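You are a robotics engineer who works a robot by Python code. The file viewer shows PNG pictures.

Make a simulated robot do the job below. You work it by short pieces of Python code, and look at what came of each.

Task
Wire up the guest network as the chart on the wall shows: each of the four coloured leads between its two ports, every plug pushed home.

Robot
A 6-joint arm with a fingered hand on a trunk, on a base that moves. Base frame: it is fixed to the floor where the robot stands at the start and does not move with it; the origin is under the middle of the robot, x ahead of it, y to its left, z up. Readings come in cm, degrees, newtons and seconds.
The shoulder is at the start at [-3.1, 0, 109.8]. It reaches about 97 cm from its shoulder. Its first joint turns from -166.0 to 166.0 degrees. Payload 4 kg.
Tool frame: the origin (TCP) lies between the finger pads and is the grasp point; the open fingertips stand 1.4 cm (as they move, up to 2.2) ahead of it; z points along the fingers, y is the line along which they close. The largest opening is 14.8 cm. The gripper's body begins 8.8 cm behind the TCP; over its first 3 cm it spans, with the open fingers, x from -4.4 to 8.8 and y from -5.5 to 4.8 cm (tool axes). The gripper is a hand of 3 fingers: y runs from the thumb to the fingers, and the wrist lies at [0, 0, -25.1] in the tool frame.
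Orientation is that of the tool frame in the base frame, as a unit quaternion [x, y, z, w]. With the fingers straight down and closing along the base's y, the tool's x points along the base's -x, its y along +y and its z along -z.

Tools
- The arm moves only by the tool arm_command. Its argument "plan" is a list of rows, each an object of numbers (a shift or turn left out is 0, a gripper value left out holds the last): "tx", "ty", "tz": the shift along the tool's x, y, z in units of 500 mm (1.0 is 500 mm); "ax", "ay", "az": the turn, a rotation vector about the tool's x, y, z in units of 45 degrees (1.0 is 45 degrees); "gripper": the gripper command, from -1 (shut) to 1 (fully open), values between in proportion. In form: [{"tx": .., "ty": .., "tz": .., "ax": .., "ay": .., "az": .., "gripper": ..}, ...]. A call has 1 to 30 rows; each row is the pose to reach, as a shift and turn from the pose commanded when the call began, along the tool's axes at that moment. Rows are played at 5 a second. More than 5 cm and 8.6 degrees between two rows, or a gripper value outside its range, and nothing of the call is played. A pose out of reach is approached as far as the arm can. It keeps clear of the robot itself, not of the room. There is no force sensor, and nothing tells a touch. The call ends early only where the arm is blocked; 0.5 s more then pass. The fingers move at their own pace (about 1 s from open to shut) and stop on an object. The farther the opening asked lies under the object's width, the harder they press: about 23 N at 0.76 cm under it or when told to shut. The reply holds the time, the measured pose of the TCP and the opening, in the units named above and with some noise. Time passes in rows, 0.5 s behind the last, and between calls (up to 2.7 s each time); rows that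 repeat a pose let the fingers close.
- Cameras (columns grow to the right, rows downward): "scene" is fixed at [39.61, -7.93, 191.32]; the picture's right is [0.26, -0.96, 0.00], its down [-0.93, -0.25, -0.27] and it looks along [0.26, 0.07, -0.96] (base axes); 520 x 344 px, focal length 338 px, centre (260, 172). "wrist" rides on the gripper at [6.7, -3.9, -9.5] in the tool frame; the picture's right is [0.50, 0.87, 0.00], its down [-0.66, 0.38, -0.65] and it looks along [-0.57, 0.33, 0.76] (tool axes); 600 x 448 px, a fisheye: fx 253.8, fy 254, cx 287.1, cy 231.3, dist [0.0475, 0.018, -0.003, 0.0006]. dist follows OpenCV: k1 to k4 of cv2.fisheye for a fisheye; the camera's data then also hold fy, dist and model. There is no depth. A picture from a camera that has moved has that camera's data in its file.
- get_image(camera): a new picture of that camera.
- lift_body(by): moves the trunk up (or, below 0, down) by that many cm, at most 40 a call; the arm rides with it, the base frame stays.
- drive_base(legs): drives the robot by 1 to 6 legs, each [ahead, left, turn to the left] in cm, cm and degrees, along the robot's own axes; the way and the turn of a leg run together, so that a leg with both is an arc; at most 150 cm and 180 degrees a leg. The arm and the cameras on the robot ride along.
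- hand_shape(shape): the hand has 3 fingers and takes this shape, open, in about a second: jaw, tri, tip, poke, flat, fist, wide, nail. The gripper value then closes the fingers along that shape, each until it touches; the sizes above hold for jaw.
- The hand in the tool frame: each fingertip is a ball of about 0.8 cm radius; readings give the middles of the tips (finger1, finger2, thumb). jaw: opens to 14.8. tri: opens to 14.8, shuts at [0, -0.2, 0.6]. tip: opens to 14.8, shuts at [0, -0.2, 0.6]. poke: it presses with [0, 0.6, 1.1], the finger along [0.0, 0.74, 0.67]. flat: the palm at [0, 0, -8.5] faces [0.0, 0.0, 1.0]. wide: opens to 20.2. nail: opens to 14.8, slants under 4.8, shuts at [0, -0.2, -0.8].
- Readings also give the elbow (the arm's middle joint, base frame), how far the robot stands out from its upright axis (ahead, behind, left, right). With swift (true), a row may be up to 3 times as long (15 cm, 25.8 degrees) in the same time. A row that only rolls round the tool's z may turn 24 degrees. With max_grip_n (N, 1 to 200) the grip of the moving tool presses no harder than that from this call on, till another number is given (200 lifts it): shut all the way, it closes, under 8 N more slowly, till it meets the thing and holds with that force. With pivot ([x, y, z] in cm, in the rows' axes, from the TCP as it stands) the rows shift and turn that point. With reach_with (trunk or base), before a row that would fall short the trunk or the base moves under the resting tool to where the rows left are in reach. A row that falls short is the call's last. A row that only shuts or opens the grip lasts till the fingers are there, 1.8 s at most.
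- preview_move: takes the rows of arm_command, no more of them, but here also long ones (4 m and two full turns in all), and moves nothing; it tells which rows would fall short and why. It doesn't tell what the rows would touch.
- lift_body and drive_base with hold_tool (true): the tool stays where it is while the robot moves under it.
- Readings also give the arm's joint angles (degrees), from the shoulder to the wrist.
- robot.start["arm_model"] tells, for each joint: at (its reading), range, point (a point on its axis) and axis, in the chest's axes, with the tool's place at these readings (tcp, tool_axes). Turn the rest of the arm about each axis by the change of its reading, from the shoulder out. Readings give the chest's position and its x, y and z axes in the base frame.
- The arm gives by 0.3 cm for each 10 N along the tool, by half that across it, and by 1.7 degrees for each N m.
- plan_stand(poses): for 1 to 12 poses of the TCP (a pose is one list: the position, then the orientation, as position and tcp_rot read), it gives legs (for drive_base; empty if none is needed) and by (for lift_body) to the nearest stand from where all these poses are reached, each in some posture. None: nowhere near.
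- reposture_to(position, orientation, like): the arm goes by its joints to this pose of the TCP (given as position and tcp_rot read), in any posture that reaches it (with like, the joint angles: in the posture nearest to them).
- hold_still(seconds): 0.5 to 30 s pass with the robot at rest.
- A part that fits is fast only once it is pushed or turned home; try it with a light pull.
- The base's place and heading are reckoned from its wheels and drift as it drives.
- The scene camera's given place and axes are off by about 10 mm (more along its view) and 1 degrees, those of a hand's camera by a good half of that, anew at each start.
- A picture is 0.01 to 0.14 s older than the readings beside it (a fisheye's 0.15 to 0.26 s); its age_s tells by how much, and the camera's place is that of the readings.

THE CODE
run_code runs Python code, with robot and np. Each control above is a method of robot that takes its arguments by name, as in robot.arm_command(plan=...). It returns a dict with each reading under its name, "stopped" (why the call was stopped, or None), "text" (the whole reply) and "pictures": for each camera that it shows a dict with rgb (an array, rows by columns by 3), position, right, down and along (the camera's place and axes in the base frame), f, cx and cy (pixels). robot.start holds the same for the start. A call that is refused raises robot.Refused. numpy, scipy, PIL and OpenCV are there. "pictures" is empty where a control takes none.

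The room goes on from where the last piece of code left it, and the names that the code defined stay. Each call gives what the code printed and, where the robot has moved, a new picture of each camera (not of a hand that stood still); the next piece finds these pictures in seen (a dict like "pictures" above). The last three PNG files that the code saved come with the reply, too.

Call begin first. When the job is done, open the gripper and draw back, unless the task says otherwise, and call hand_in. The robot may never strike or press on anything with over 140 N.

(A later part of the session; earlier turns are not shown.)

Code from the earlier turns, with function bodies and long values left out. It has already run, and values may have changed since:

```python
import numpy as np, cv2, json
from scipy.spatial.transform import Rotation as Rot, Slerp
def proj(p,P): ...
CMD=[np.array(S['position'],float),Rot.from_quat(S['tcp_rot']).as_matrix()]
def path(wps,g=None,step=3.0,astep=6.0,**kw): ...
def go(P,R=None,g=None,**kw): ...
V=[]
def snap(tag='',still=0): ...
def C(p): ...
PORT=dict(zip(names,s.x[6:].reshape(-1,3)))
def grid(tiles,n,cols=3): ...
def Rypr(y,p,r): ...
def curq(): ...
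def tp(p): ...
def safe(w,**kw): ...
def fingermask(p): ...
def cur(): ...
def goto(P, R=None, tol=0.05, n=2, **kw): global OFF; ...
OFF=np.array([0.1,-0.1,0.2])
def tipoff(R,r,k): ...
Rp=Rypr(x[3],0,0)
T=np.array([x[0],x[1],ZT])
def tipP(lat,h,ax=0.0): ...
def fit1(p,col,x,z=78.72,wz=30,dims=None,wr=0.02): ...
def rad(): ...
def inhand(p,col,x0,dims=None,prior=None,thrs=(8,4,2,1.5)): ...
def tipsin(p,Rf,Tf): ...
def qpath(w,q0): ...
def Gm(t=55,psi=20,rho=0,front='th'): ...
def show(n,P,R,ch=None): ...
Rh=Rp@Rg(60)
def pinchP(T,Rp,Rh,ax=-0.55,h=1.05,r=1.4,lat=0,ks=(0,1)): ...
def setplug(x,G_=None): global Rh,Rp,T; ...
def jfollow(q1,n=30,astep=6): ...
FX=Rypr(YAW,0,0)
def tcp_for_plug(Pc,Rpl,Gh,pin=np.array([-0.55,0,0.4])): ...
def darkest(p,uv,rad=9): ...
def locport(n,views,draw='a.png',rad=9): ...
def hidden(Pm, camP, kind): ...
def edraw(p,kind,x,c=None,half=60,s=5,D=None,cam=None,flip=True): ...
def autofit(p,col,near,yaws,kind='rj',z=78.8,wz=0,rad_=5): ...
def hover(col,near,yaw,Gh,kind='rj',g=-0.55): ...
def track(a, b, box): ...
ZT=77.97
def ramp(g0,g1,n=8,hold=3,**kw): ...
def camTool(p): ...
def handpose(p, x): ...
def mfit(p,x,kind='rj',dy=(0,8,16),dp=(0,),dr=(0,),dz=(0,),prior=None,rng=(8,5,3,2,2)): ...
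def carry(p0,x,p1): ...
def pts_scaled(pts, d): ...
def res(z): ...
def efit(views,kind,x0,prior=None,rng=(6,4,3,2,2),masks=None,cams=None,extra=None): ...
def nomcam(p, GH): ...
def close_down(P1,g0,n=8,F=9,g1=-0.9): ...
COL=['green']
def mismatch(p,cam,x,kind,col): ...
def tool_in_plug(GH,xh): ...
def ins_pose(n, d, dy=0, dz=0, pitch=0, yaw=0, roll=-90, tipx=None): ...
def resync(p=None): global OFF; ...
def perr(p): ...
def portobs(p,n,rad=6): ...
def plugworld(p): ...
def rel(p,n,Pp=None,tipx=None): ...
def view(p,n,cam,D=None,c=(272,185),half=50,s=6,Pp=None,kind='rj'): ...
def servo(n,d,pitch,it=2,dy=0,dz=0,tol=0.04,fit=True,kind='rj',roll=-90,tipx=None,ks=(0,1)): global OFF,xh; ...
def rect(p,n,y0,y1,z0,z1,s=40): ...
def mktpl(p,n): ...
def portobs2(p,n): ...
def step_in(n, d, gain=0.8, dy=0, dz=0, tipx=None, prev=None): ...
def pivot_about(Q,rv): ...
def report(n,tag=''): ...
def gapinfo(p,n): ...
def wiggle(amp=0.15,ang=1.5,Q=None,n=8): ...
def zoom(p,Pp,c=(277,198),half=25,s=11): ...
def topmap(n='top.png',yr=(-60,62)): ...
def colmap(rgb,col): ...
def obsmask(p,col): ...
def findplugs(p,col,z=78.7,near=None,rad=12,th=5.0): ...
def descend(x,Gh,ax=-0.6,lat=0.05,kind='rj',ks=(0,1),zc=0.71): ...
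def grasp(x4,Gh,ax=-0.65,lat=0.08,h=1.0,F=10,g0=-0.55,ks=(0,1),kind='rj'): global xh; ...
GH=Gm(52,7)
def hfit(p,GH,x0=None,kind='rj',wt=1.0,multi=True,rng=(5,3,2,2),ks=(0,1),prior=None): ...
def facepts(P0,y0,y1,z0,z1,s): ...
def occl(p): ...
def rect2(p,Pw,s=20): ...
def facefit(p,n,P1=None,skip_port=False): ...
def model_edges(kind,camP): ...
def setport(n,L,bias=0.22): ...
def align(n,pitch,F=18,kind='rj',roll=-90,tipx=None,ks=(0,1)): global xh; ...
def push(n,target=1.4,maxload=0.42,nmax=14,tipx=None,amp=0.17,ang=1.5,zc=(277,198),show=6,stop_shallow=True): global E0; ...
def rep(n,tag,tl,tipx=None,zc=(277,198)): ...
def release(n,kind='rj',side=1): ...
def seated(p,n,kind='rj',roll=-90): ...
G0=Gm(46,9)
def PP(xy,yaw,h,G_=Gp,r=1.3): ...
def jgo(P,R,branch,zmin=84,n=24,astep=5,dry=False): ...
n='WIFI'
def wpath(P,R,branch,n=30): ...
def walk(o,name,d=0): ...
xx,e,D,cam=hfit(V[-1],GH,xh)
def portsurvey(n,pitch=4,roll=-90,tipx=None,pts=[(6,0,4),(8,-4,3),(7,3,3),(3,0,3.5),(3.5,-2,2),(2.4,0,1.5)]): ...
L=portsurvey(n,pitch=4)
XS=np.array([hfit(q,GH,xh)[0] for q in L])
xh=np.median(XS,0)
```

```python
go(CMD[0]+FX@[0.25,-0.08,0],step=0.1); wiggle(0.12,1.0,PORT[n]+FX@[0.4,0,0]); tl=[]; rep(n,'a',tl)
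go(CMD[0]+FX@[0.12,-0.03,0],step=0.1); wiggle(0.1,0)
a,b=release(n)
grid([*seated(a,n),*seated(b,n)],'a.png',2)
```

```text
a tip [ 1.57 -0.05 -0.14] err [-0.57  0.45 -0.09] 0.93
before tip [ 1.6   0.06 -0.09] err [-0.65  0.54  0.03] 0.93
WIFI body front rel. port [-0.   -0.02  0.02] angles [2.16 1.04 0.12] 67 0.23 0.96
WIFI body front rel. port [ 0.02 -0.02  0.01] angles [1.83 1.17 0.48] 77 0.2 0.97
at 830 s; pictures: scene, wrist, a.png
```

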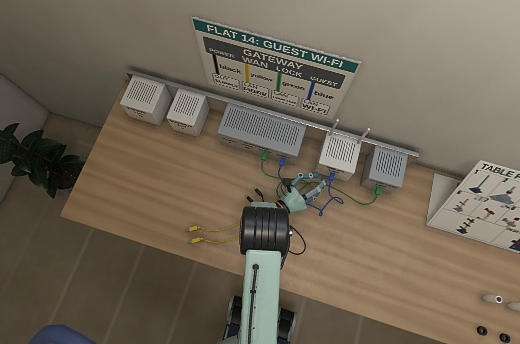

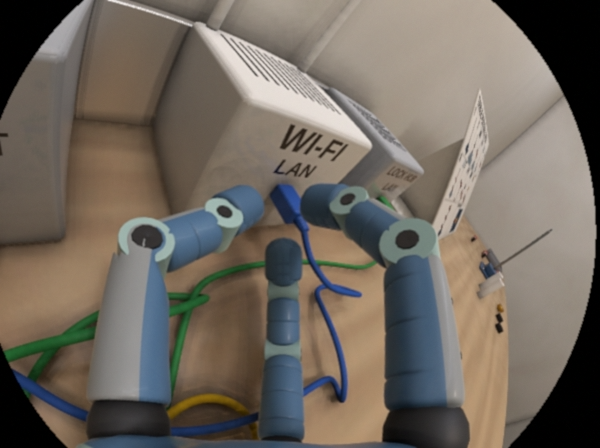

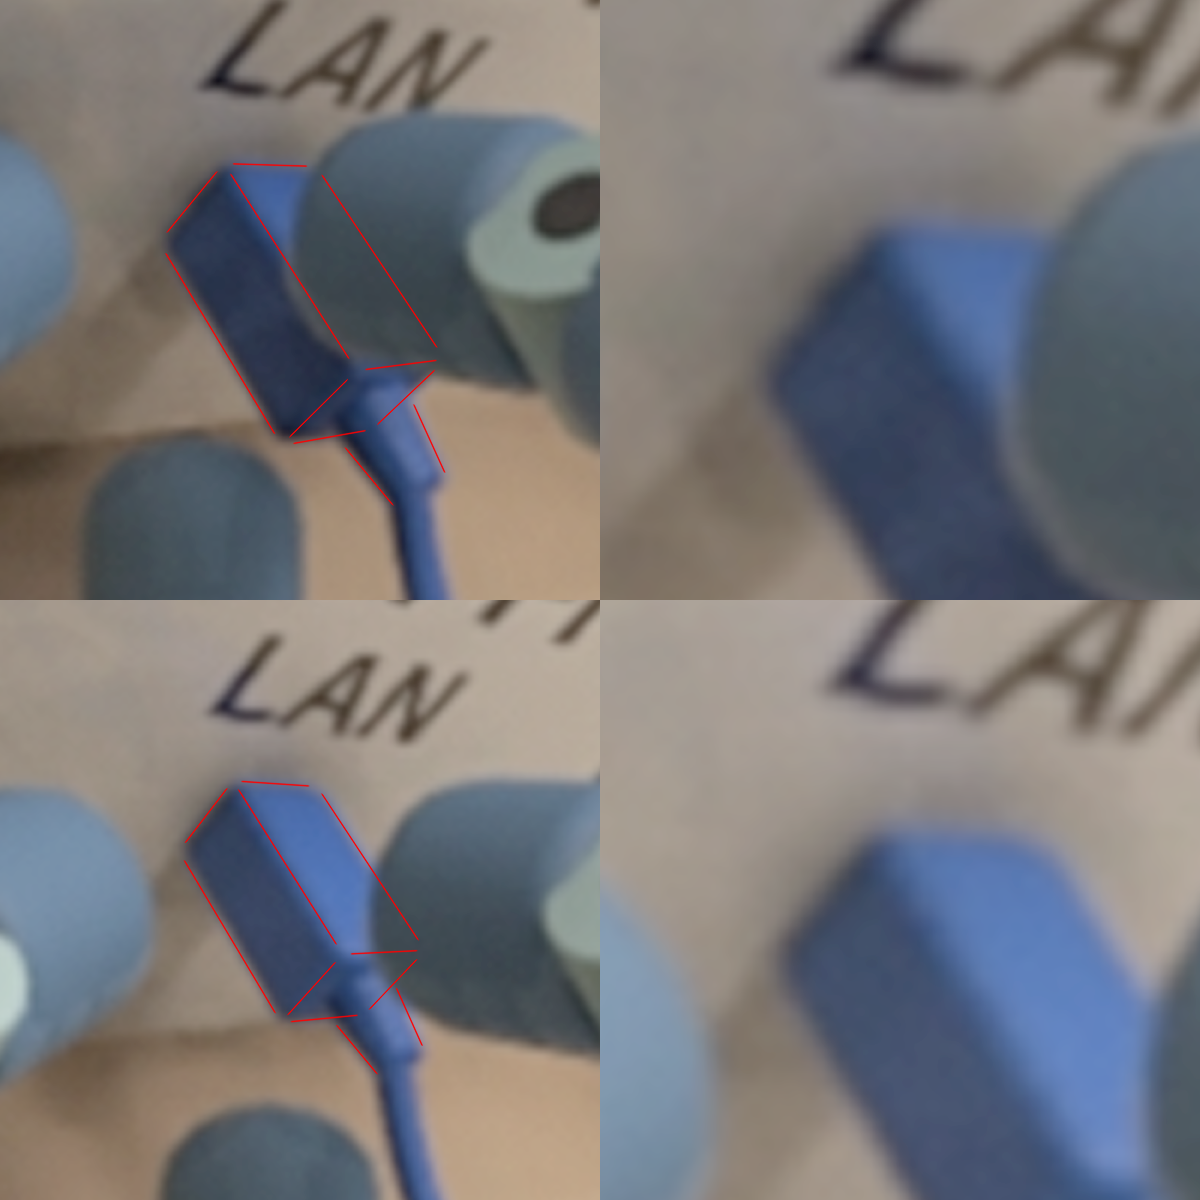

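```python
go(CMD[0]+[-1.5,1.5,1.5],step=0.6); go(CMD[0]+[-2,1,9],step=1.5)
COL[0]='yellow'
setplug([46.7,14.7,0,117],G0)
P=pinchP(T,Rp,Rh,h=14,lat=0,ax=-2); show('y',P,Rh)
w=wpath(P,Rh,0); r=path(w,step=2.5,astep=5); print(r['stopped'],curq().round()); resync(snap('',0.7))
print(findplugs(V[-1],'yellow',78.7,near=np.array([45,14,78.7]),rad=7)); topmap()
```

```text
y [ -17   29  109 -133  -62 -143] ok | [-17  29 109  47  62  37] ok
range [ -21.    9.  109. -133.  -62. -143.] [ -15.   38.  137. -125.   79. -103.]
None [ -17.   30.  109. -133.  -62. -143.]
[(array([47.34, 14.85, 78.7 ]), np.float64(117.11153731752164), 107)]
at 841 s; pictures: scene, wrist, top.png
```

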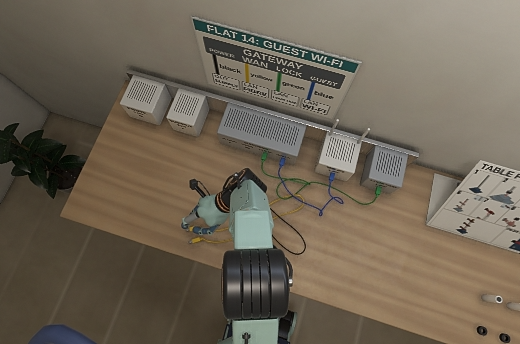

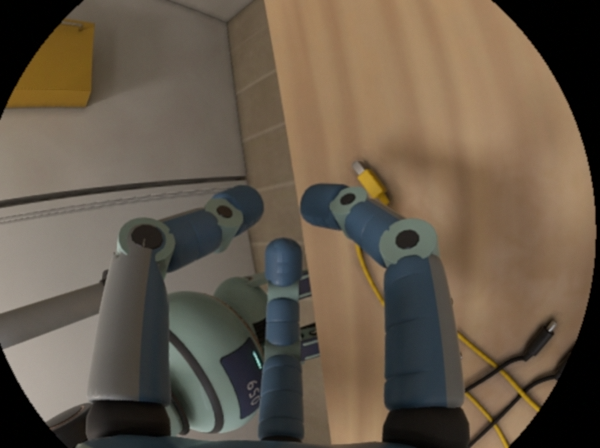

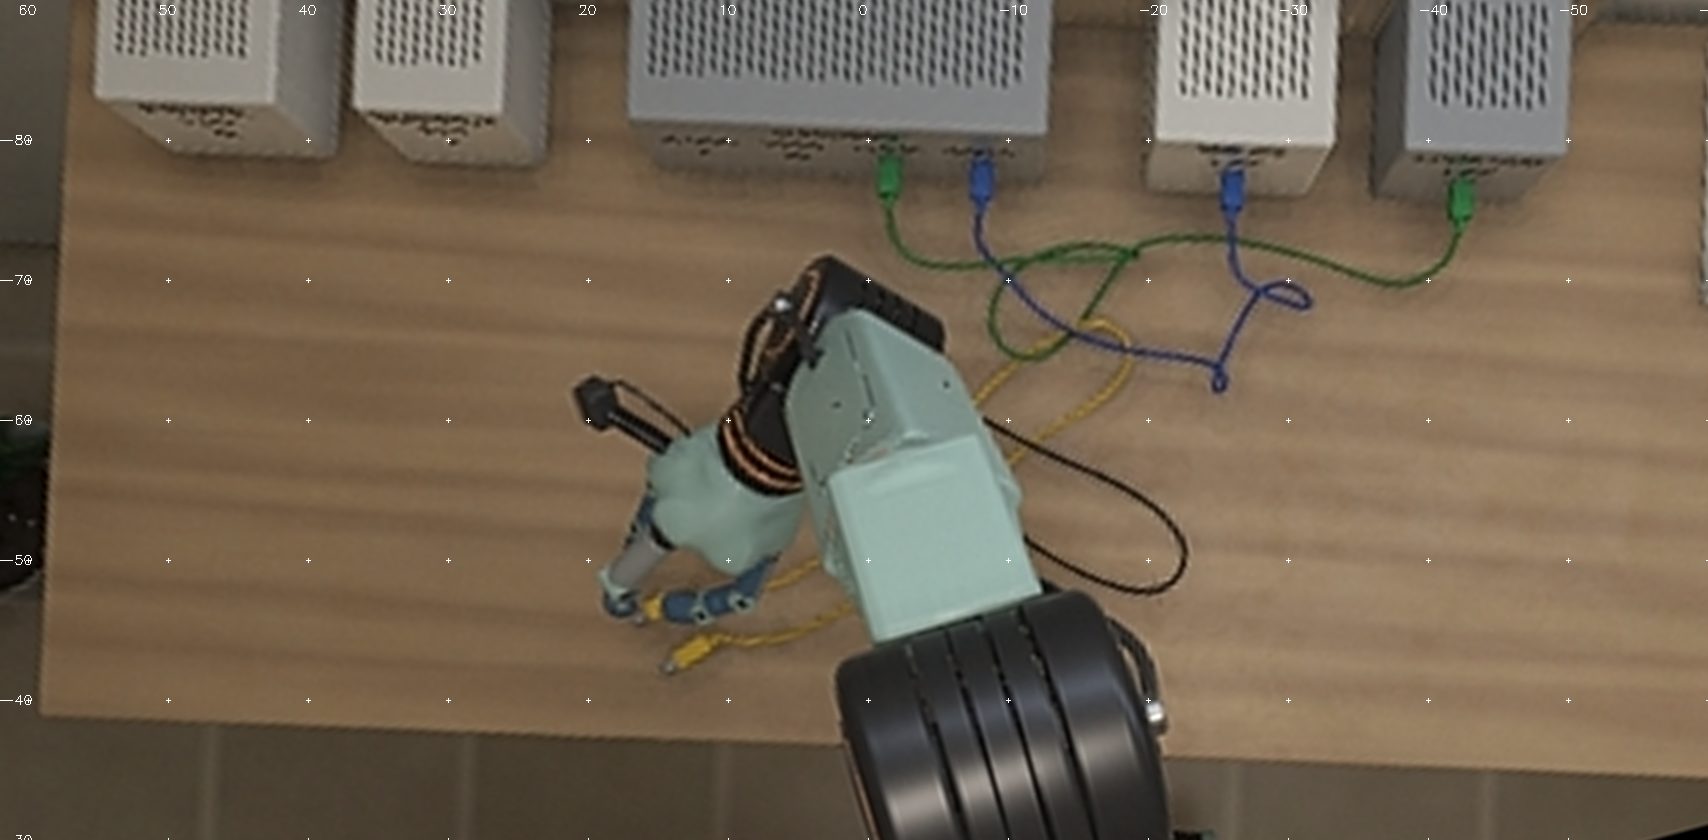

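```python
p,x,D=hover('yellow',np.array([47.3,14.85,78.7]),117,G0,g=-0.62)
print(findplugs(p,'yellow',78.7,near=np.array([45,14,78.7]),rad=7))
grid([edraw(p,'rj',x,tuple(np.round(proj(C(p),x[:3])).astype(int).ravel()),80,5,D[0])],'a.png',1)
```

```text
hover [ 47.55  14.85  78.92 119.18   0.95   1.13] {'med': 0.22, 'n': 136, 'N': 146, 'sd': array([0.05, 0.01, 0.06, 0.68, 0.9 , 0.94])}
[(array([47.46, 14.72, 78.7 ]), np.float64(124.58639947092371), 586), (array([43.52, 13.22, 78.7 ]), np.float64(54.528575521205326), 157)]
at 845 s; pictures: scene, wrist, a.png
```

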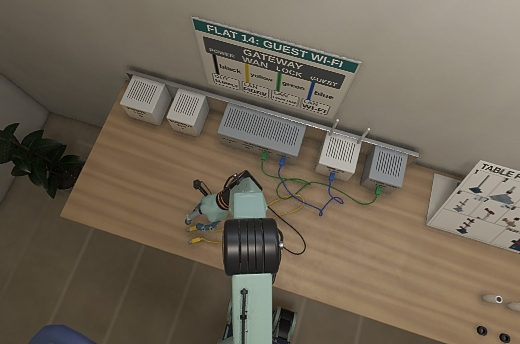

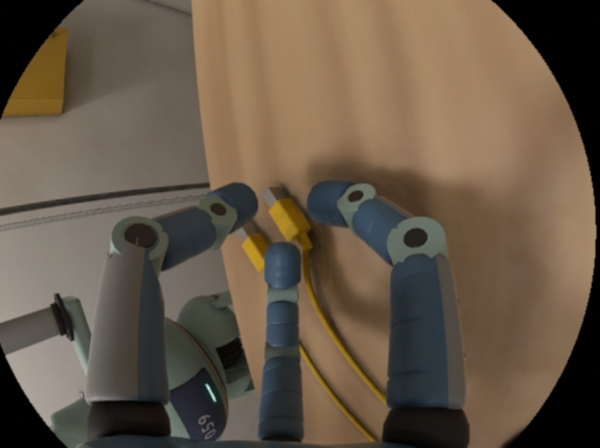

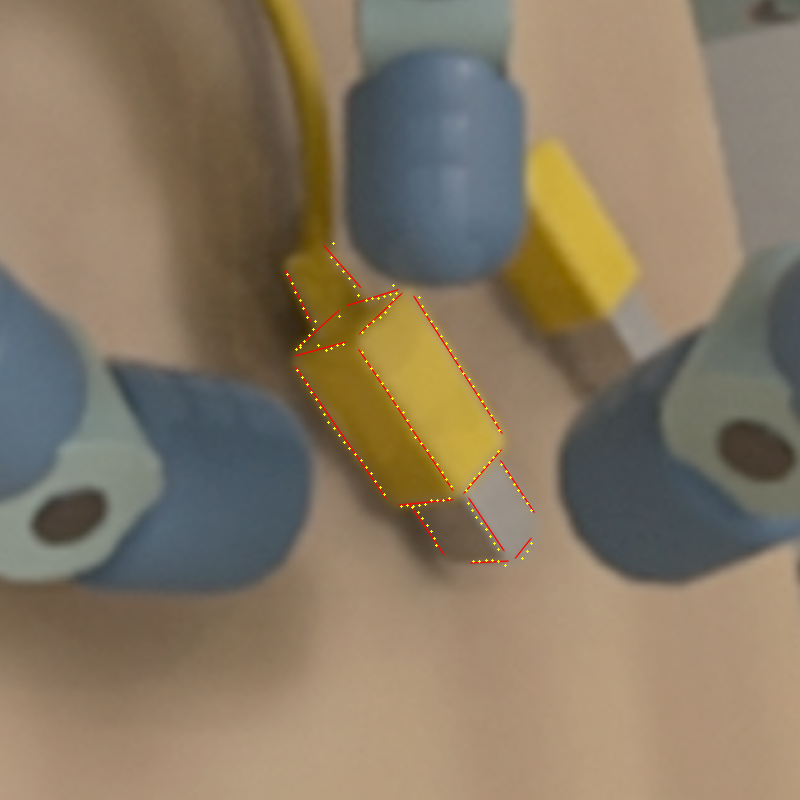

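```python
ZT0=ZT; ZT=78.1
a,x4,D4=descend(x,G0)
grid([edraw(a,'rj',x4,(285,200),80,5,D4[0])],'a.png',1)
```

```text
down [ 47.51  14.96  79.02 117.12  -1.07   0.98] 116 0.26 offset [ 0.12 -0.03  0.92]
[[-0.52 -1.83  0.52]
 [-1.18  1.81  0.52]
 [ 1.49  0.42  2.96]]
at 848 s; pictures: scene, wrist, a.png
```

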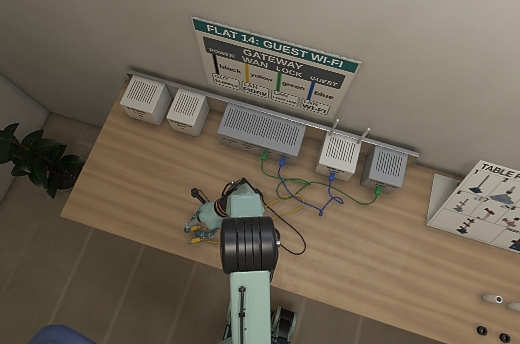

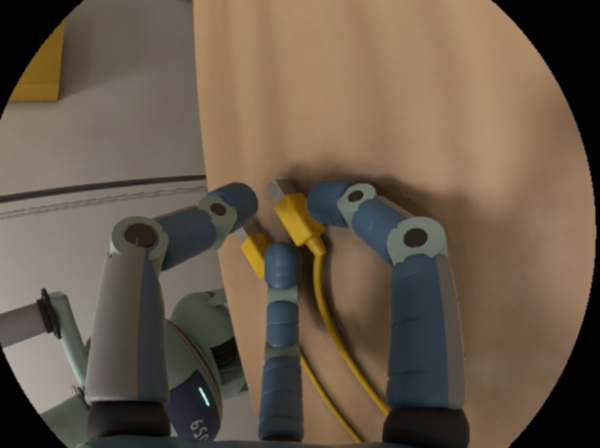

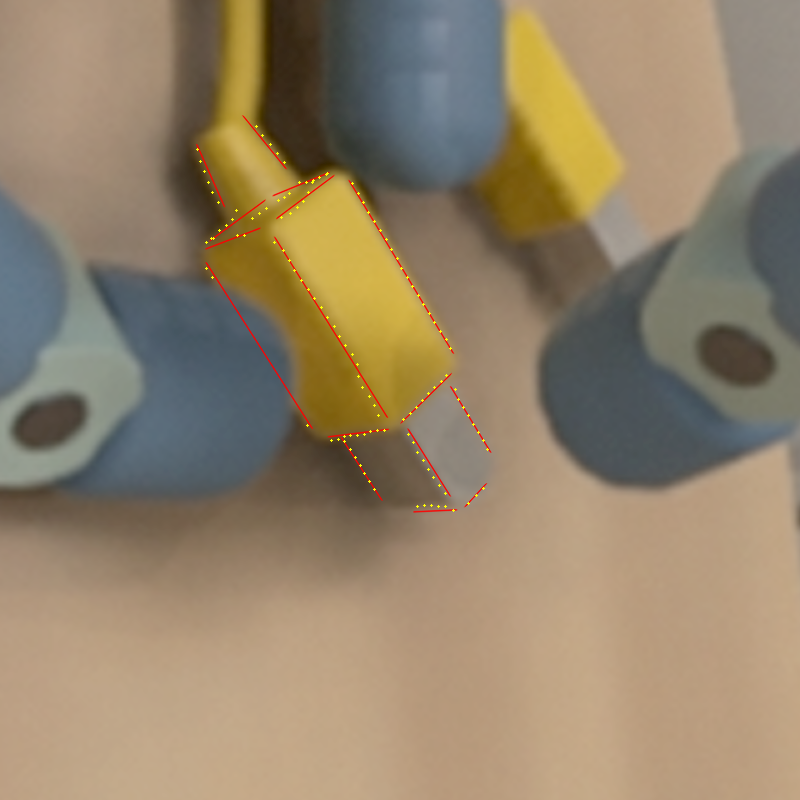

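```python
grasp(x4,G0,ax=-0.5,h=x4[2]-ZT+0.17,g0=-0.62); print(V[-2]['tips'].round(2).tolist(),V[-1]['tips'].round(2).tolist(),perr(V[-2]))
```

```text
1.87 [ 0.22  0.02  0.42  0.96 -9.18 -0.49] {'med': 0.28, 'n': 61, 'N': 70, 'mis': 252, 'tips': [[-0.49, -1.19, 0.48], [-0.82, 1.2, 0.59], [0.1, 0.01, 1.57]], 'psi,rho,t': [6.0, 1.5, 42.9]}
1.87 [  0.24   0.06   0.35   1.62 -10.33   1.96] {'med': 0.26, 'n': 66, 'N': 74, 'mis': 239, 'tips': [[-0.51, -1.19, 0.62], [-0.81, 1.2, 0.62], [0.12, 0.05, 1.64]], 'psi,rho,t': [5.3, -1.0, 41.5]}
[[1.19, 0.31, 0.35], [-1.22, 0.34, 0.26], [0.03, -0.93, 0.06]] [[1.19, 0.31, 0.35], [-1.22, 0.34, 0.26], [0.03, -0.93, 0.06]] (array([-0.14, -0.04, -1.19]), array([-0.13,  0.14,  0.03]))
at 853 s; pictures: scene, wrist, a.png
```

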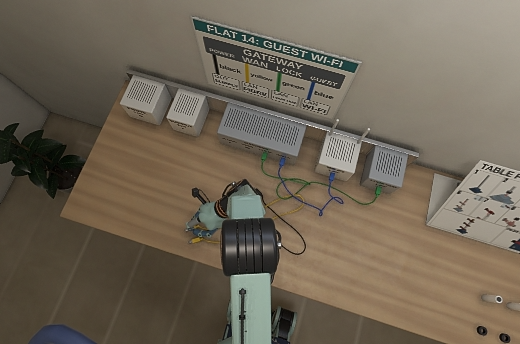

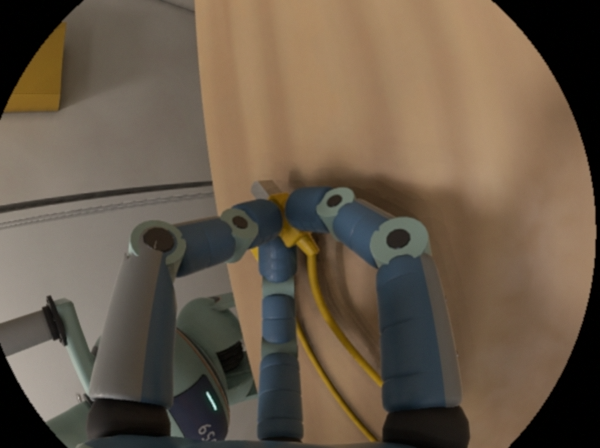

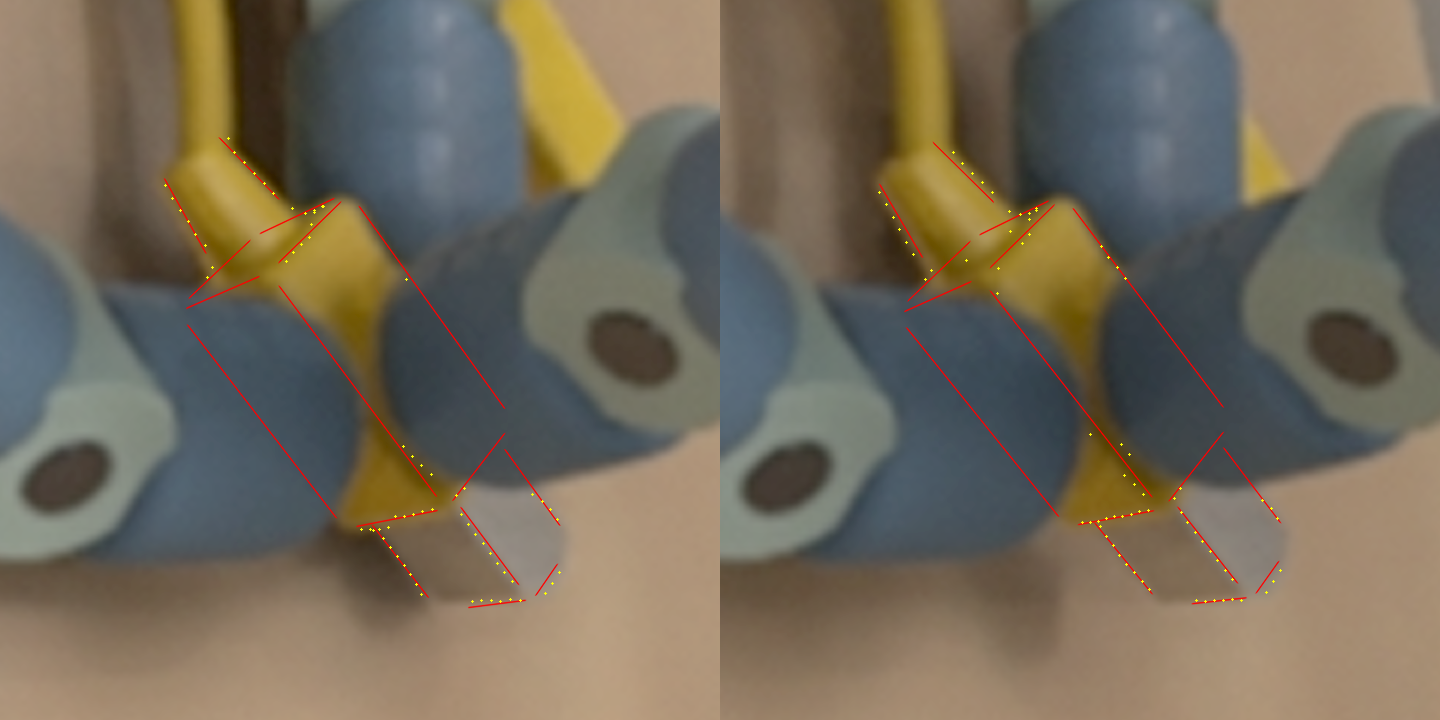

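```python
n='WAN'
safe([(CMD[0]+[0,0,4],CMD[1]),(np.array([53,15,88.]),Rypr(-15,0,0)@CMD[1])],step=1.5); q=snap('',0.6)
xh,e,D,cam=hfit(q,GH,[0.25,0.05,0.42,3,-4,1]); print(xh,e,q['tips'].round(2).tolist())
grid([edraw(q,'rj',xh,(285,220),60,6,D[0],cam)],'a.png',1)
o,Gt=tool_in_plug(GH,xh)
Pw=np.array([63,8,91.]); Rw=Rypr(-10,0,-45)@Gt; show('mid',Pw,Rw)
w=wpath(Pw,Rw,1)
for P_,R_ in w[::3]: print(P_.round(1),Rot.from_matrix(R_@Gt.T).as_euler('ZYX',degrees=True).round())
```

```text
[  0.26   0.07   0.37   1.99 -10.19   1.09] {'med': 0.22, 'n': 69, 'N': 76, 'mis': 219, 'tips': [[-0.54, -1.21, 0.59], [-0.83, 1.19, 0.63], [0.09, 0.01, 1.63]], 'psi,rho,t': [4.9, -0.2, 41.8]} [[1.19, 0.31, 0.35], [-1.22, 0.34, 0.26], [0.03, -0.93, 0.06]]
mid [-46  42  98 108 -68  85] ok | [-46  42  98 -72  68 -95] ok
range [ -46.   22.   98. -119.  -49. -141.] [-17.  42. 123. -72.  68. -95.]
[53.3 14.8 88.1] [102.  -2.   0.]
[54.3 14.1 88.4] [91.  4. -2.]
[55.3 13.4 88.7] [80.  9. -6.]
[56.3 12.7 89. ] [ 69.  13. -10.]
[57.3 12.  89.3] [ 58.  16. -16.]
[58.3 11.3 89.6] [ 46.  17. -22.]
[59.3 10.6 89.9] [ 35.  16. -28.]
[60.3  9.9 90.2] [ 23.  14. -34.]
[61.3  9.2 90.5] [ 11.  10. -39.]
[62.3  8.5 90.8] [ -2.   5. -43.]
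at 856 s; pictures: scene, wrist, a.png
```

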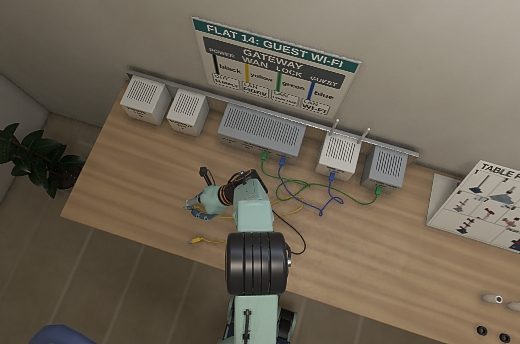

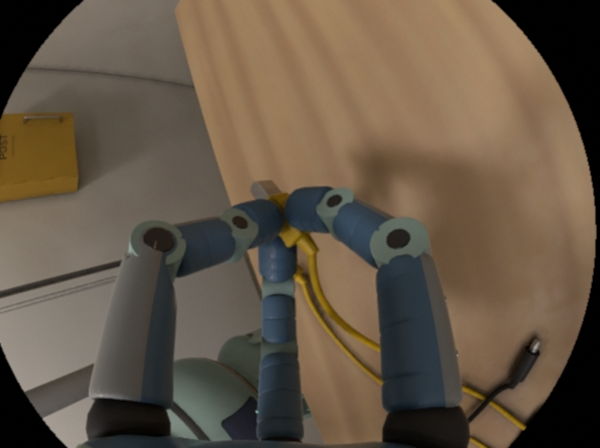

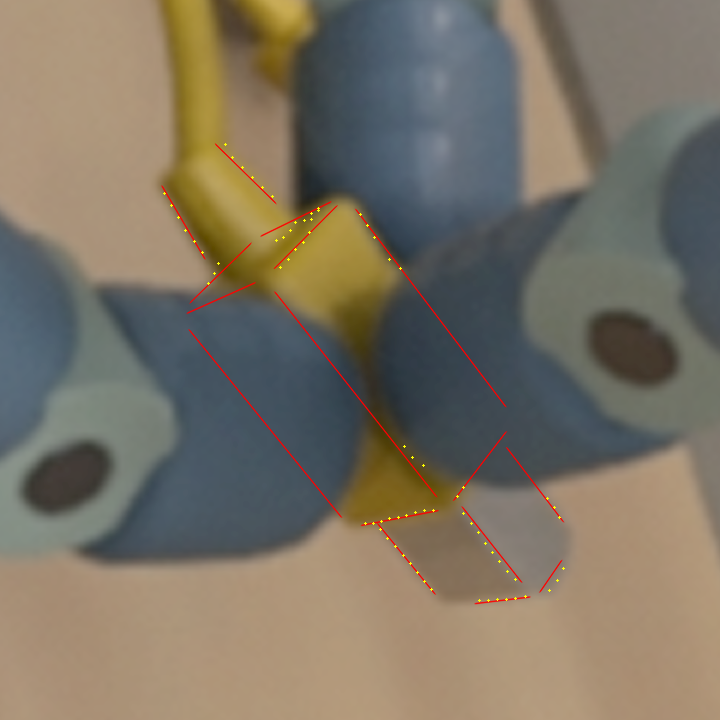

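```python
r=path(w,step=2,astep=5); print(r['stopped'],curq().round())
P,R=ins_pose(n,6,0,4,pitch=4)
safe([([65,6,89],Rypr(-5,2,-80)@Gt),(P-OFF,R)],step=2,astep=5); resync(snap('',0.7))
xx,e,D,cam=hfit(V[-1],GH,xh); print(xx,e,V[-1]['tips'].round(2).tolist()); topmap()
grid([edraw(V[-1],'rj',xx,(285,220),60,6,D[0],cam)],'a.png',1)
```

```text
None [-46.  42.  98. -72.  68. -95.]
[ 0.33  0.08  0.38  3.98 -7.04  0.12] {'med': 0.13, 'n': 51, 'N': 55, 'mis': 212, 'tips': [[-0.71, -1.2, 0.58], [-0.83, 1.2, 0.51], [-0.07, -0.02, 1.63]], 'psi,rho,t': [3.0, 0.3, 45.0]} [[1.18, 0.3, 0.3], [-1.22, 0.35, 0.36], [0.03, -0.93, 0.06]]
at 866 s; pictures: scene, wrist, top.png, a.png
```

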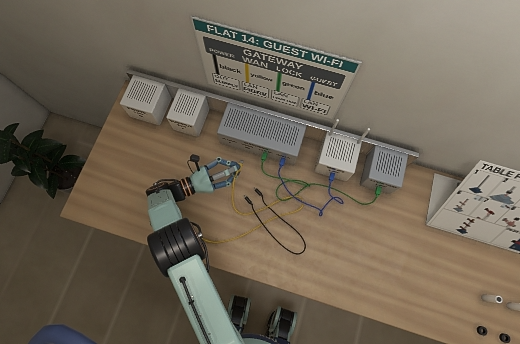

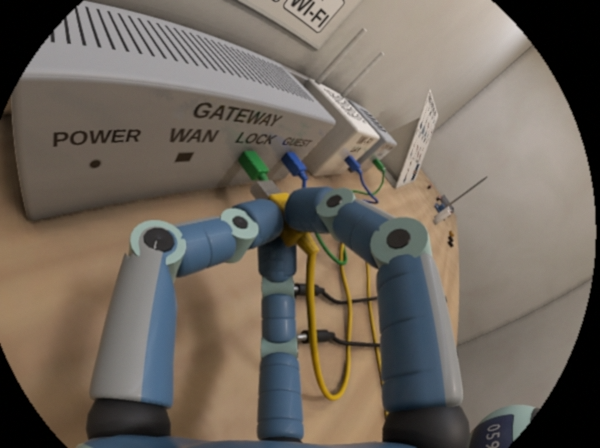

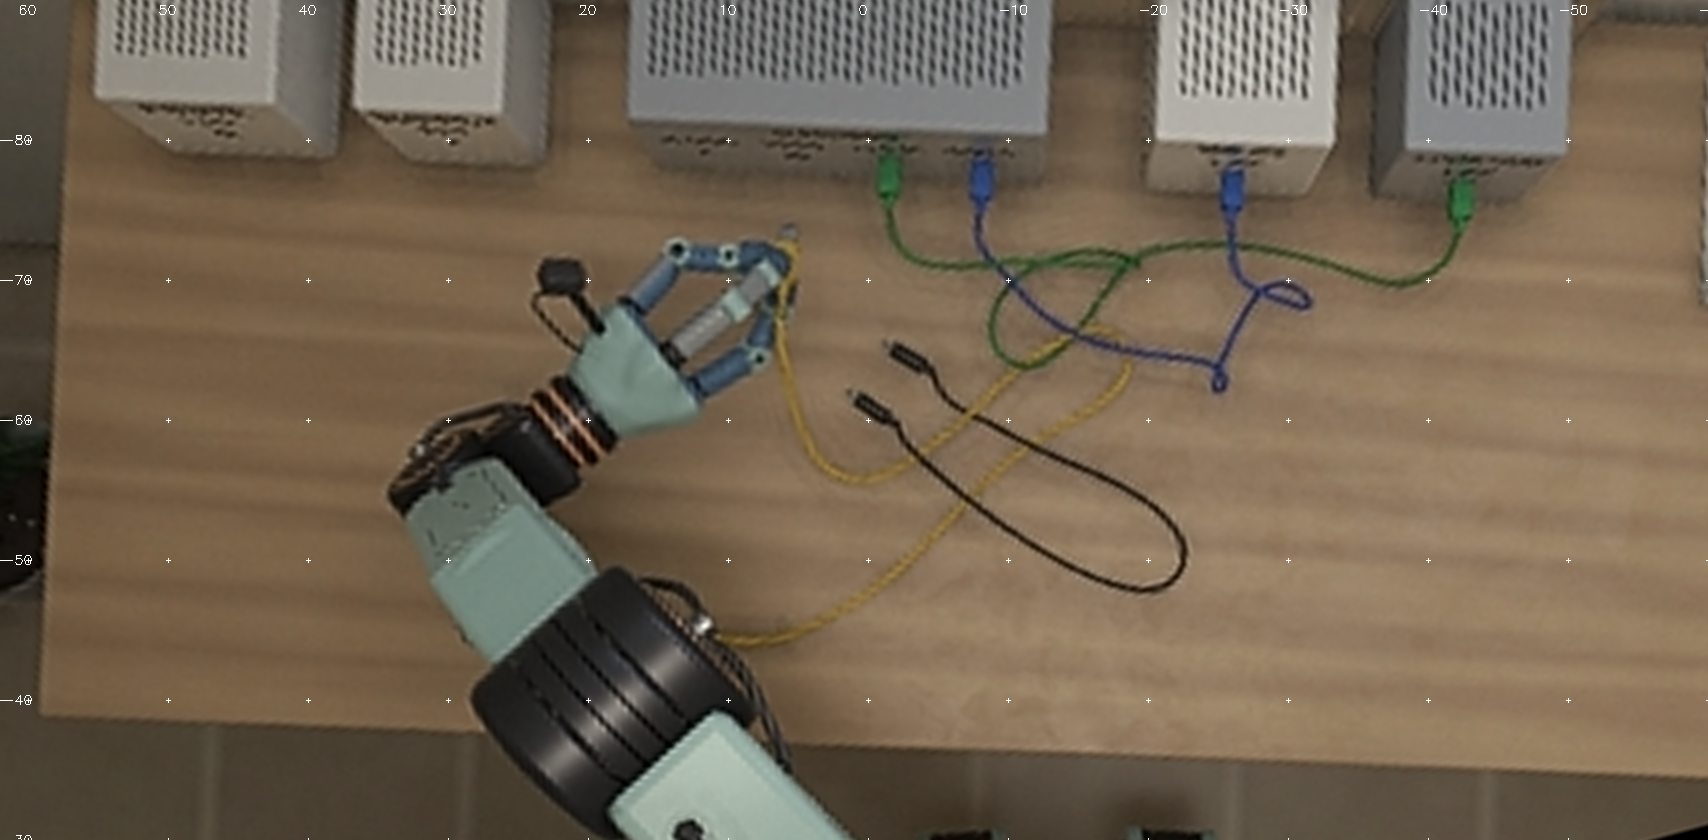

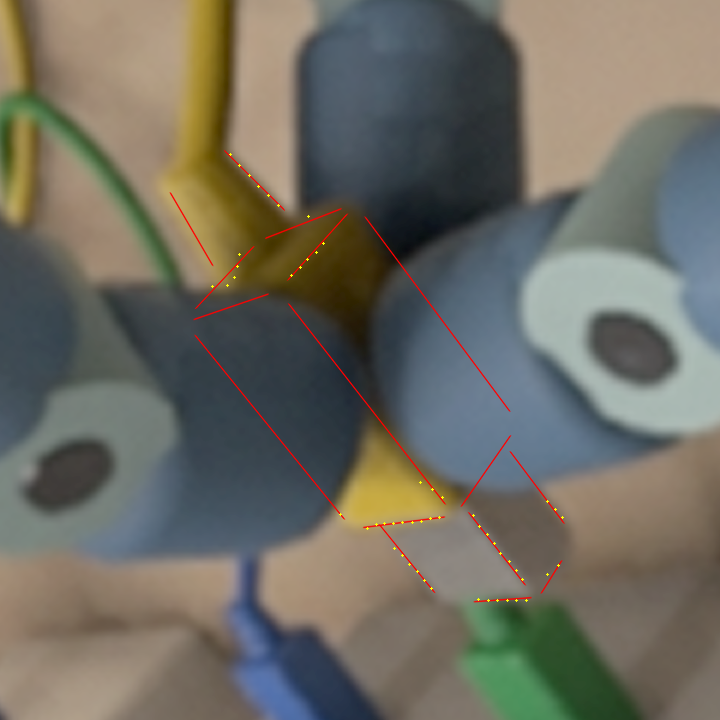

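```python
xh=xx
ramp(-1,-1,1,hold=3,max_grip_n=16)
L=portsurvey(n,pitch=4,pts=[(6,0,4),(8,-3,3.5),(7,4,2),(3,0,3.5),(3.5,1.5,1.5),(2.6,0,0.8)])
XS=np.array([hfit(q,GH,xh)[0] for q in L]); print(XS.round(2)); xh=np.median(XS,0)
print(np.array([hfit(q,GH,xh,wt=0.02)[0] for q in L]).round(2))
print(PORT[n]); setport(n,L)
tl=[]
for wt in(1,0.02):
    xx,e,D,cam=hfit(L[-1],GH,xh,wt=wt); print(xx,e,L[-1]['tips'].round(2).tolist()); tl.append(edraw(L[-1],'rj',xx,(285,220),50,8,D[0],cam))
grid(tl,'a.png',2)
```

```text
[[ 0.25  0.01  0.42  3.97 -4.45  0.06]
 [ 0.25  0.05  0.39  4.49 -4.25  1.32]
 [ 0.26  0.06  0.35  4.68 -3.36  1.6 ]
 [ 0.28  0.05  0.39  5.13 -5.16  0.03]
 [ 0.28  0.05  0.41  5.36 -4.48 -0.51]
 [ 0.28  0.06  0.42  5.15 -4.58  0.79]]
[[ 0.46  0.29  0.12  2.07 -6.18 -0.06]
 [ 0.38  0.22  0.2   3.39 -5.13  1.09]
 [ 0.45  0.3   0.06  2.87 -5.59  0.78]
 [ 0.37  0.16  0.26  4.26 -6.01 -0.45]
 [ 0.35  0.14  0.31  4.56 -4.96 -0.74]
 [ 0.4   0.22  0.23  4.46 -5.47  0.81]]
[78.04  4.64 82.98]
WAN mean [78.14  4.57 83.  ] sd [0.11 0.1  0.08]
[ 0.28  0.06  0.41  5.24 -4.47  1.02] {'med': 0.25, 'n': 53, 'N': 63, 'mis': 188, 'tips': [[-0.67, -1.15, 0.61], [-0.8, 1.13, 0.5], [-0.09, 0.05, 1.41]], 'psi,rho,t': [1.8, -0.9, 47.5]} [[1.18, 0.22, 0.28], [-1.11, 0.31, 0.29], [0.01, -0.8, 0.18]]
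[ 0.4   0.22  0.23  4.46 -5.47  0.81] {'med': 0.22, 'n': 54, 'N': 62, 'mis': 168, 'tips': [[-0.76, -1.31, 0.81], [-0.91, 0.98, 0.71], [-0.18, -0.1, 1.61]], 'psi,rho,t': [2.5, -0.6, 46.5]} [[1.18, 0.22, 0.28], [-1.11, 0.31, 0.29], [0.01, -0.8, 0.18]]
at 876 s; pictures: scene, wrist, a.png
```

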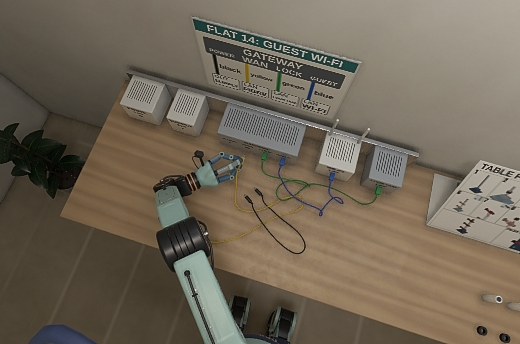

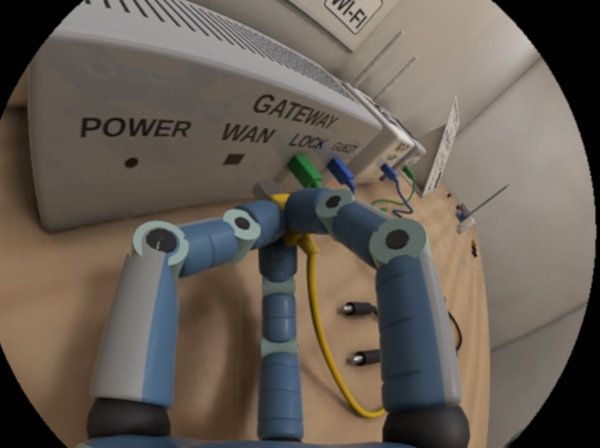

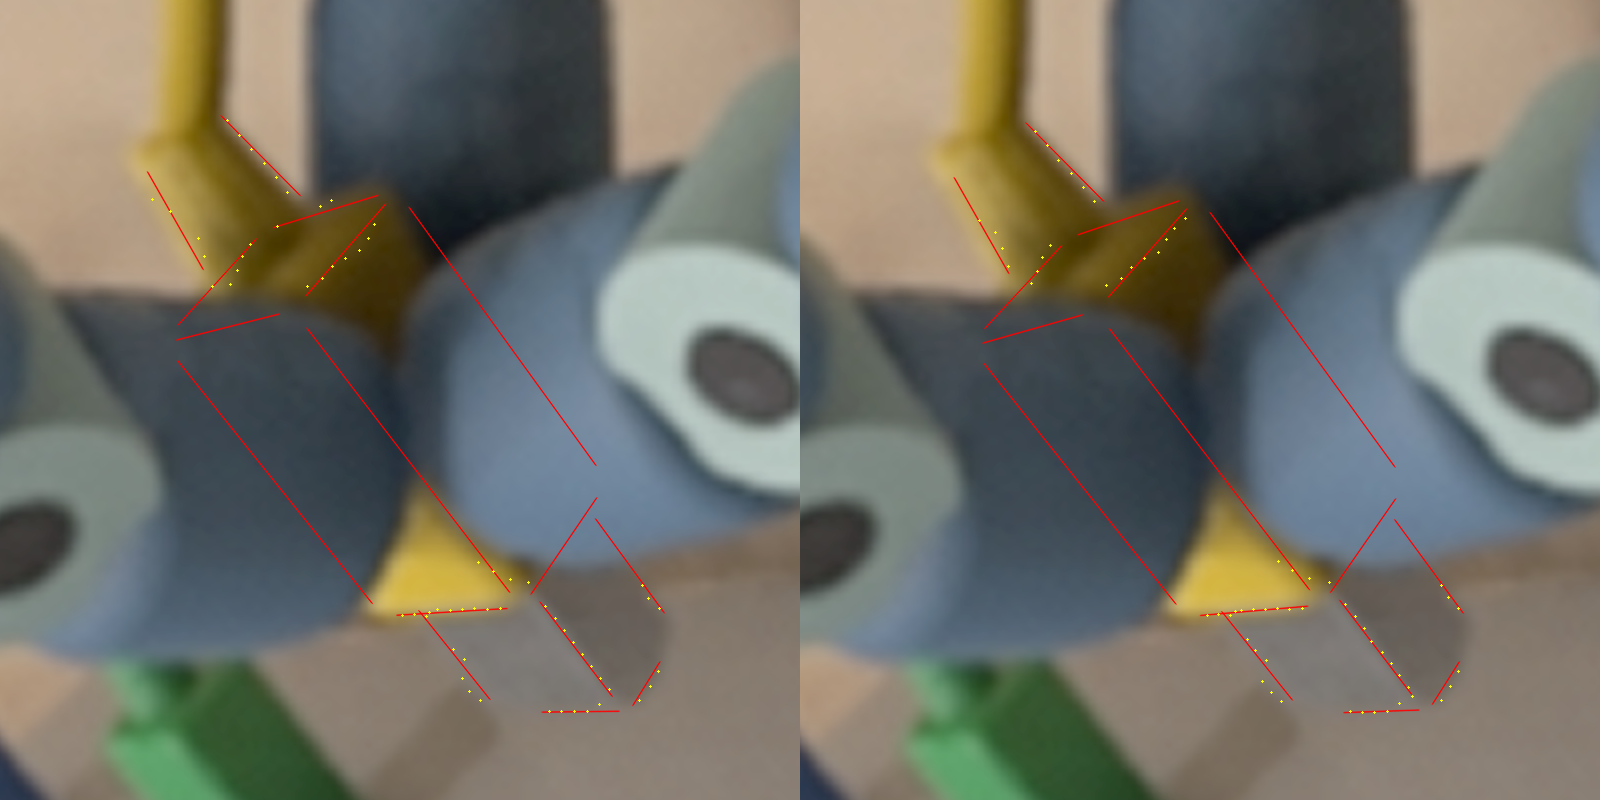

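```python
align(n,3.8)
print([ (FX.T@(tp(q)[0]-q['cP']-OFF)).round(2) for q in V[-4:]], V[-1]['tips'].round(2).tolist())
```

```text
[ 0.27  0.07  0.37  6.1  -3.7   1.34] {'med': 0.24, 'n': 53, 'N': 65, 'mis': 178, 'tips': [[-0.69, -1.15, 0.64], [-0.77, 1.14, 0.52], [-0.1, 0.05, 1.44]], 'psi,rho,t': [0.9, -1.3, 48.3]}
d 2.2 tip [-2.3   0.15  0.02] ang [  0.13   3.99 -90.01] [1.2, -1.1, 48.0] 52 195
d 2.2 tip [-2.17  0.04 -0.13] ang [  0.11   3.99 -90.02] [0.9, -1.1, 48.3] 55 187
d 1.2 tip [-1.2  -0.2  -0.12] ang [ -0.07   3.92 -89.79] [1.2, -1.5, 48.1] 57 181
d 1.2 tip [-1.15  0.07  0.03] ang [  0.14   3.81 -89.86] [1.3, -1.1, 48.0] 59 175
WAN mean [78.17  4.6  82.96] sd [0.13 0.07 0.11]
xh [ 0.29  0.09  0.37  5.86 -3.87  1.32] [0.02 0.02 0.02 0.15 0.1  0.2 ]
d 0.5 tip [-0.51  0.03  0.08] ang [  0.13   3.86 -89.88] perr [-0.02  0.15  0.03] [0.02 0.21 0.  ] 0.95
d 0.25 tip [-0.24 -0.06  0.01] ang [  0.03   3.92 -89.84] perr [0.06 0.1  0.07] [ 0.07  0.27 -0.1 ] 0.94
[array([ 0.  ,  0.11, -0.1 ]), array([-0.13,  0.11, -0.12]), array([-0.03,  0.15,  0.03]), array([0.05, 0.11, 0.07])] [[1.1, 0.32, 0.25], [-1.1, 0.43, 0.26], [0.01, -0.8, 0.18]]
at 883 s; pictures: scene, wrist, a.png
```

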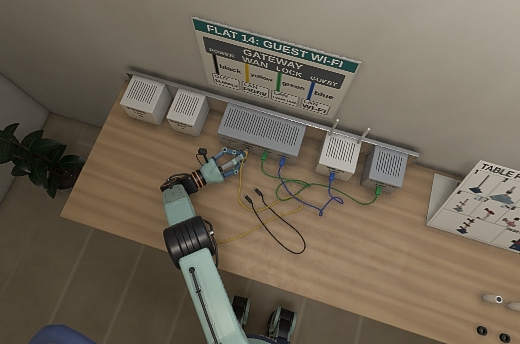

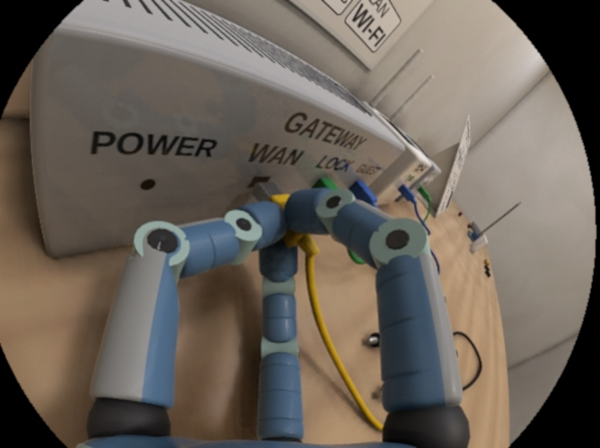

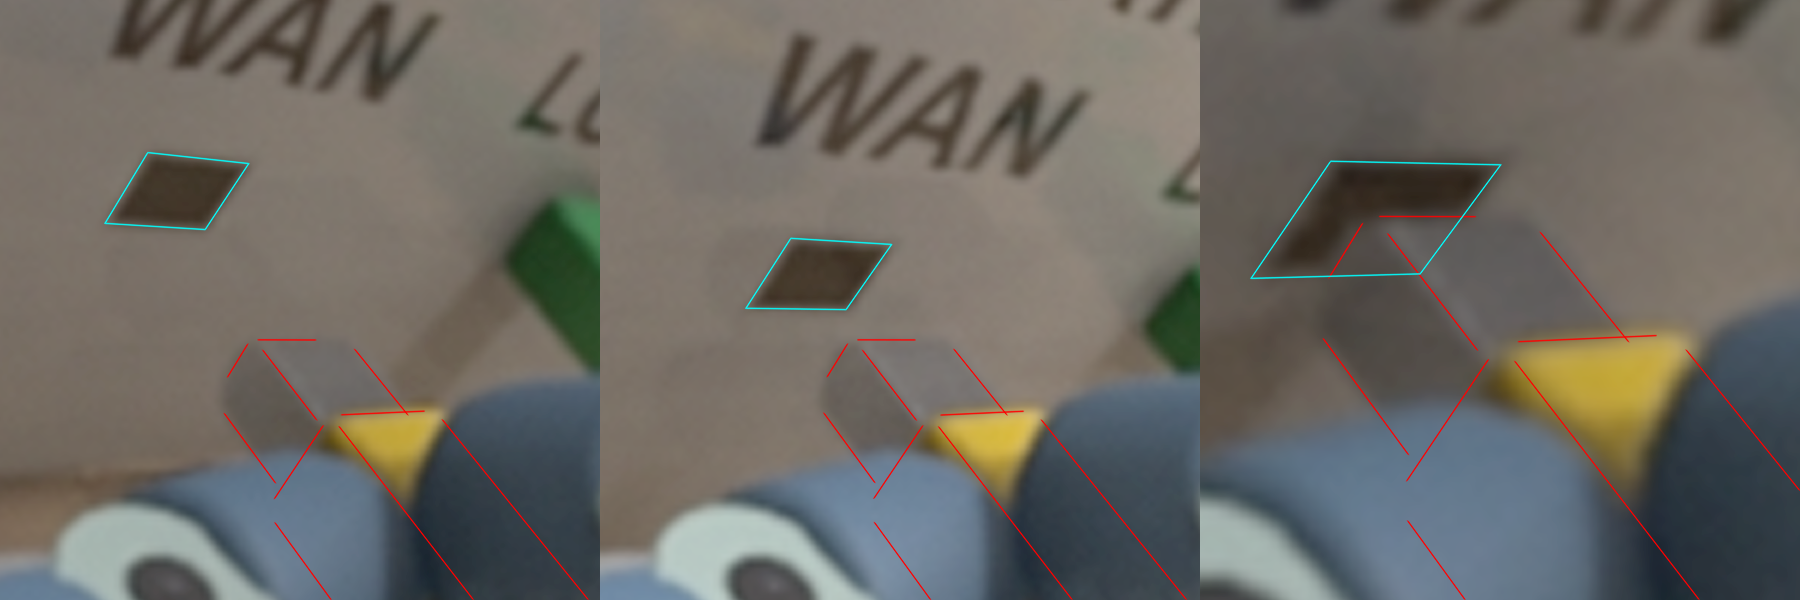

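```python
E0=np.mean([FX.T@(tp(q)[0]-q['cP']-OFF) for q in V[-4:]],0)
push(n)
print(V[-1]['tips'].round(2).tolist(), perr(V[-1]))
```

```text
0 push tip [-0.11  0.05 -0.03] err [-0.01 -0.02  0.18] 0.94
1 push tip [0.06 0.06 0.01] err [-0.07 -0.02  0.21] 0.92
2 push tip [ 0.28 -0.08 -0.08] err [-0.02  0.04 -0.07] 0.93
3 push tip [ 0.4  -0.03  0.02] err [-0.07  0.03  0.05] 0.91
4 push tip [ 0.55  0.04 -0.01] err [-0.13  0.09  0.04] 0.92
5 push tip [ 0.77  0.02 -0.06] err [-0.2   0.05  0.03] 0.88
6 push tip [ 0.78 -0.01 -0.04] err [-0.36  0.15  0.01] 0.89
7 wig tip [ 1.03 -0.03 -0.02] err [-0.24  0.15  0.15] 0.91
8 wig tip [ 1.14 -0.11 -0.1 ] err [-0.41  0.19 -0.07] 0.89
9 wig tip [ 1.28 -0.03 -0.04] err [-0.37  0.34  0.08] 0.88
10 wig tip [ 1.51 -0.16 -0.09] err [-0.38  0.27  0.01] 0.9
[[1.19, 0.37, 0.22], [-1.13, 0.56, 0.3], [-0.03, -0.57, 0.08]] (array([-0.38,  0.4 , -0.02]), array([ 0.1 ,  0.36, -0.16]))
at 912 s; pictures: scene, wrist, a.png
```

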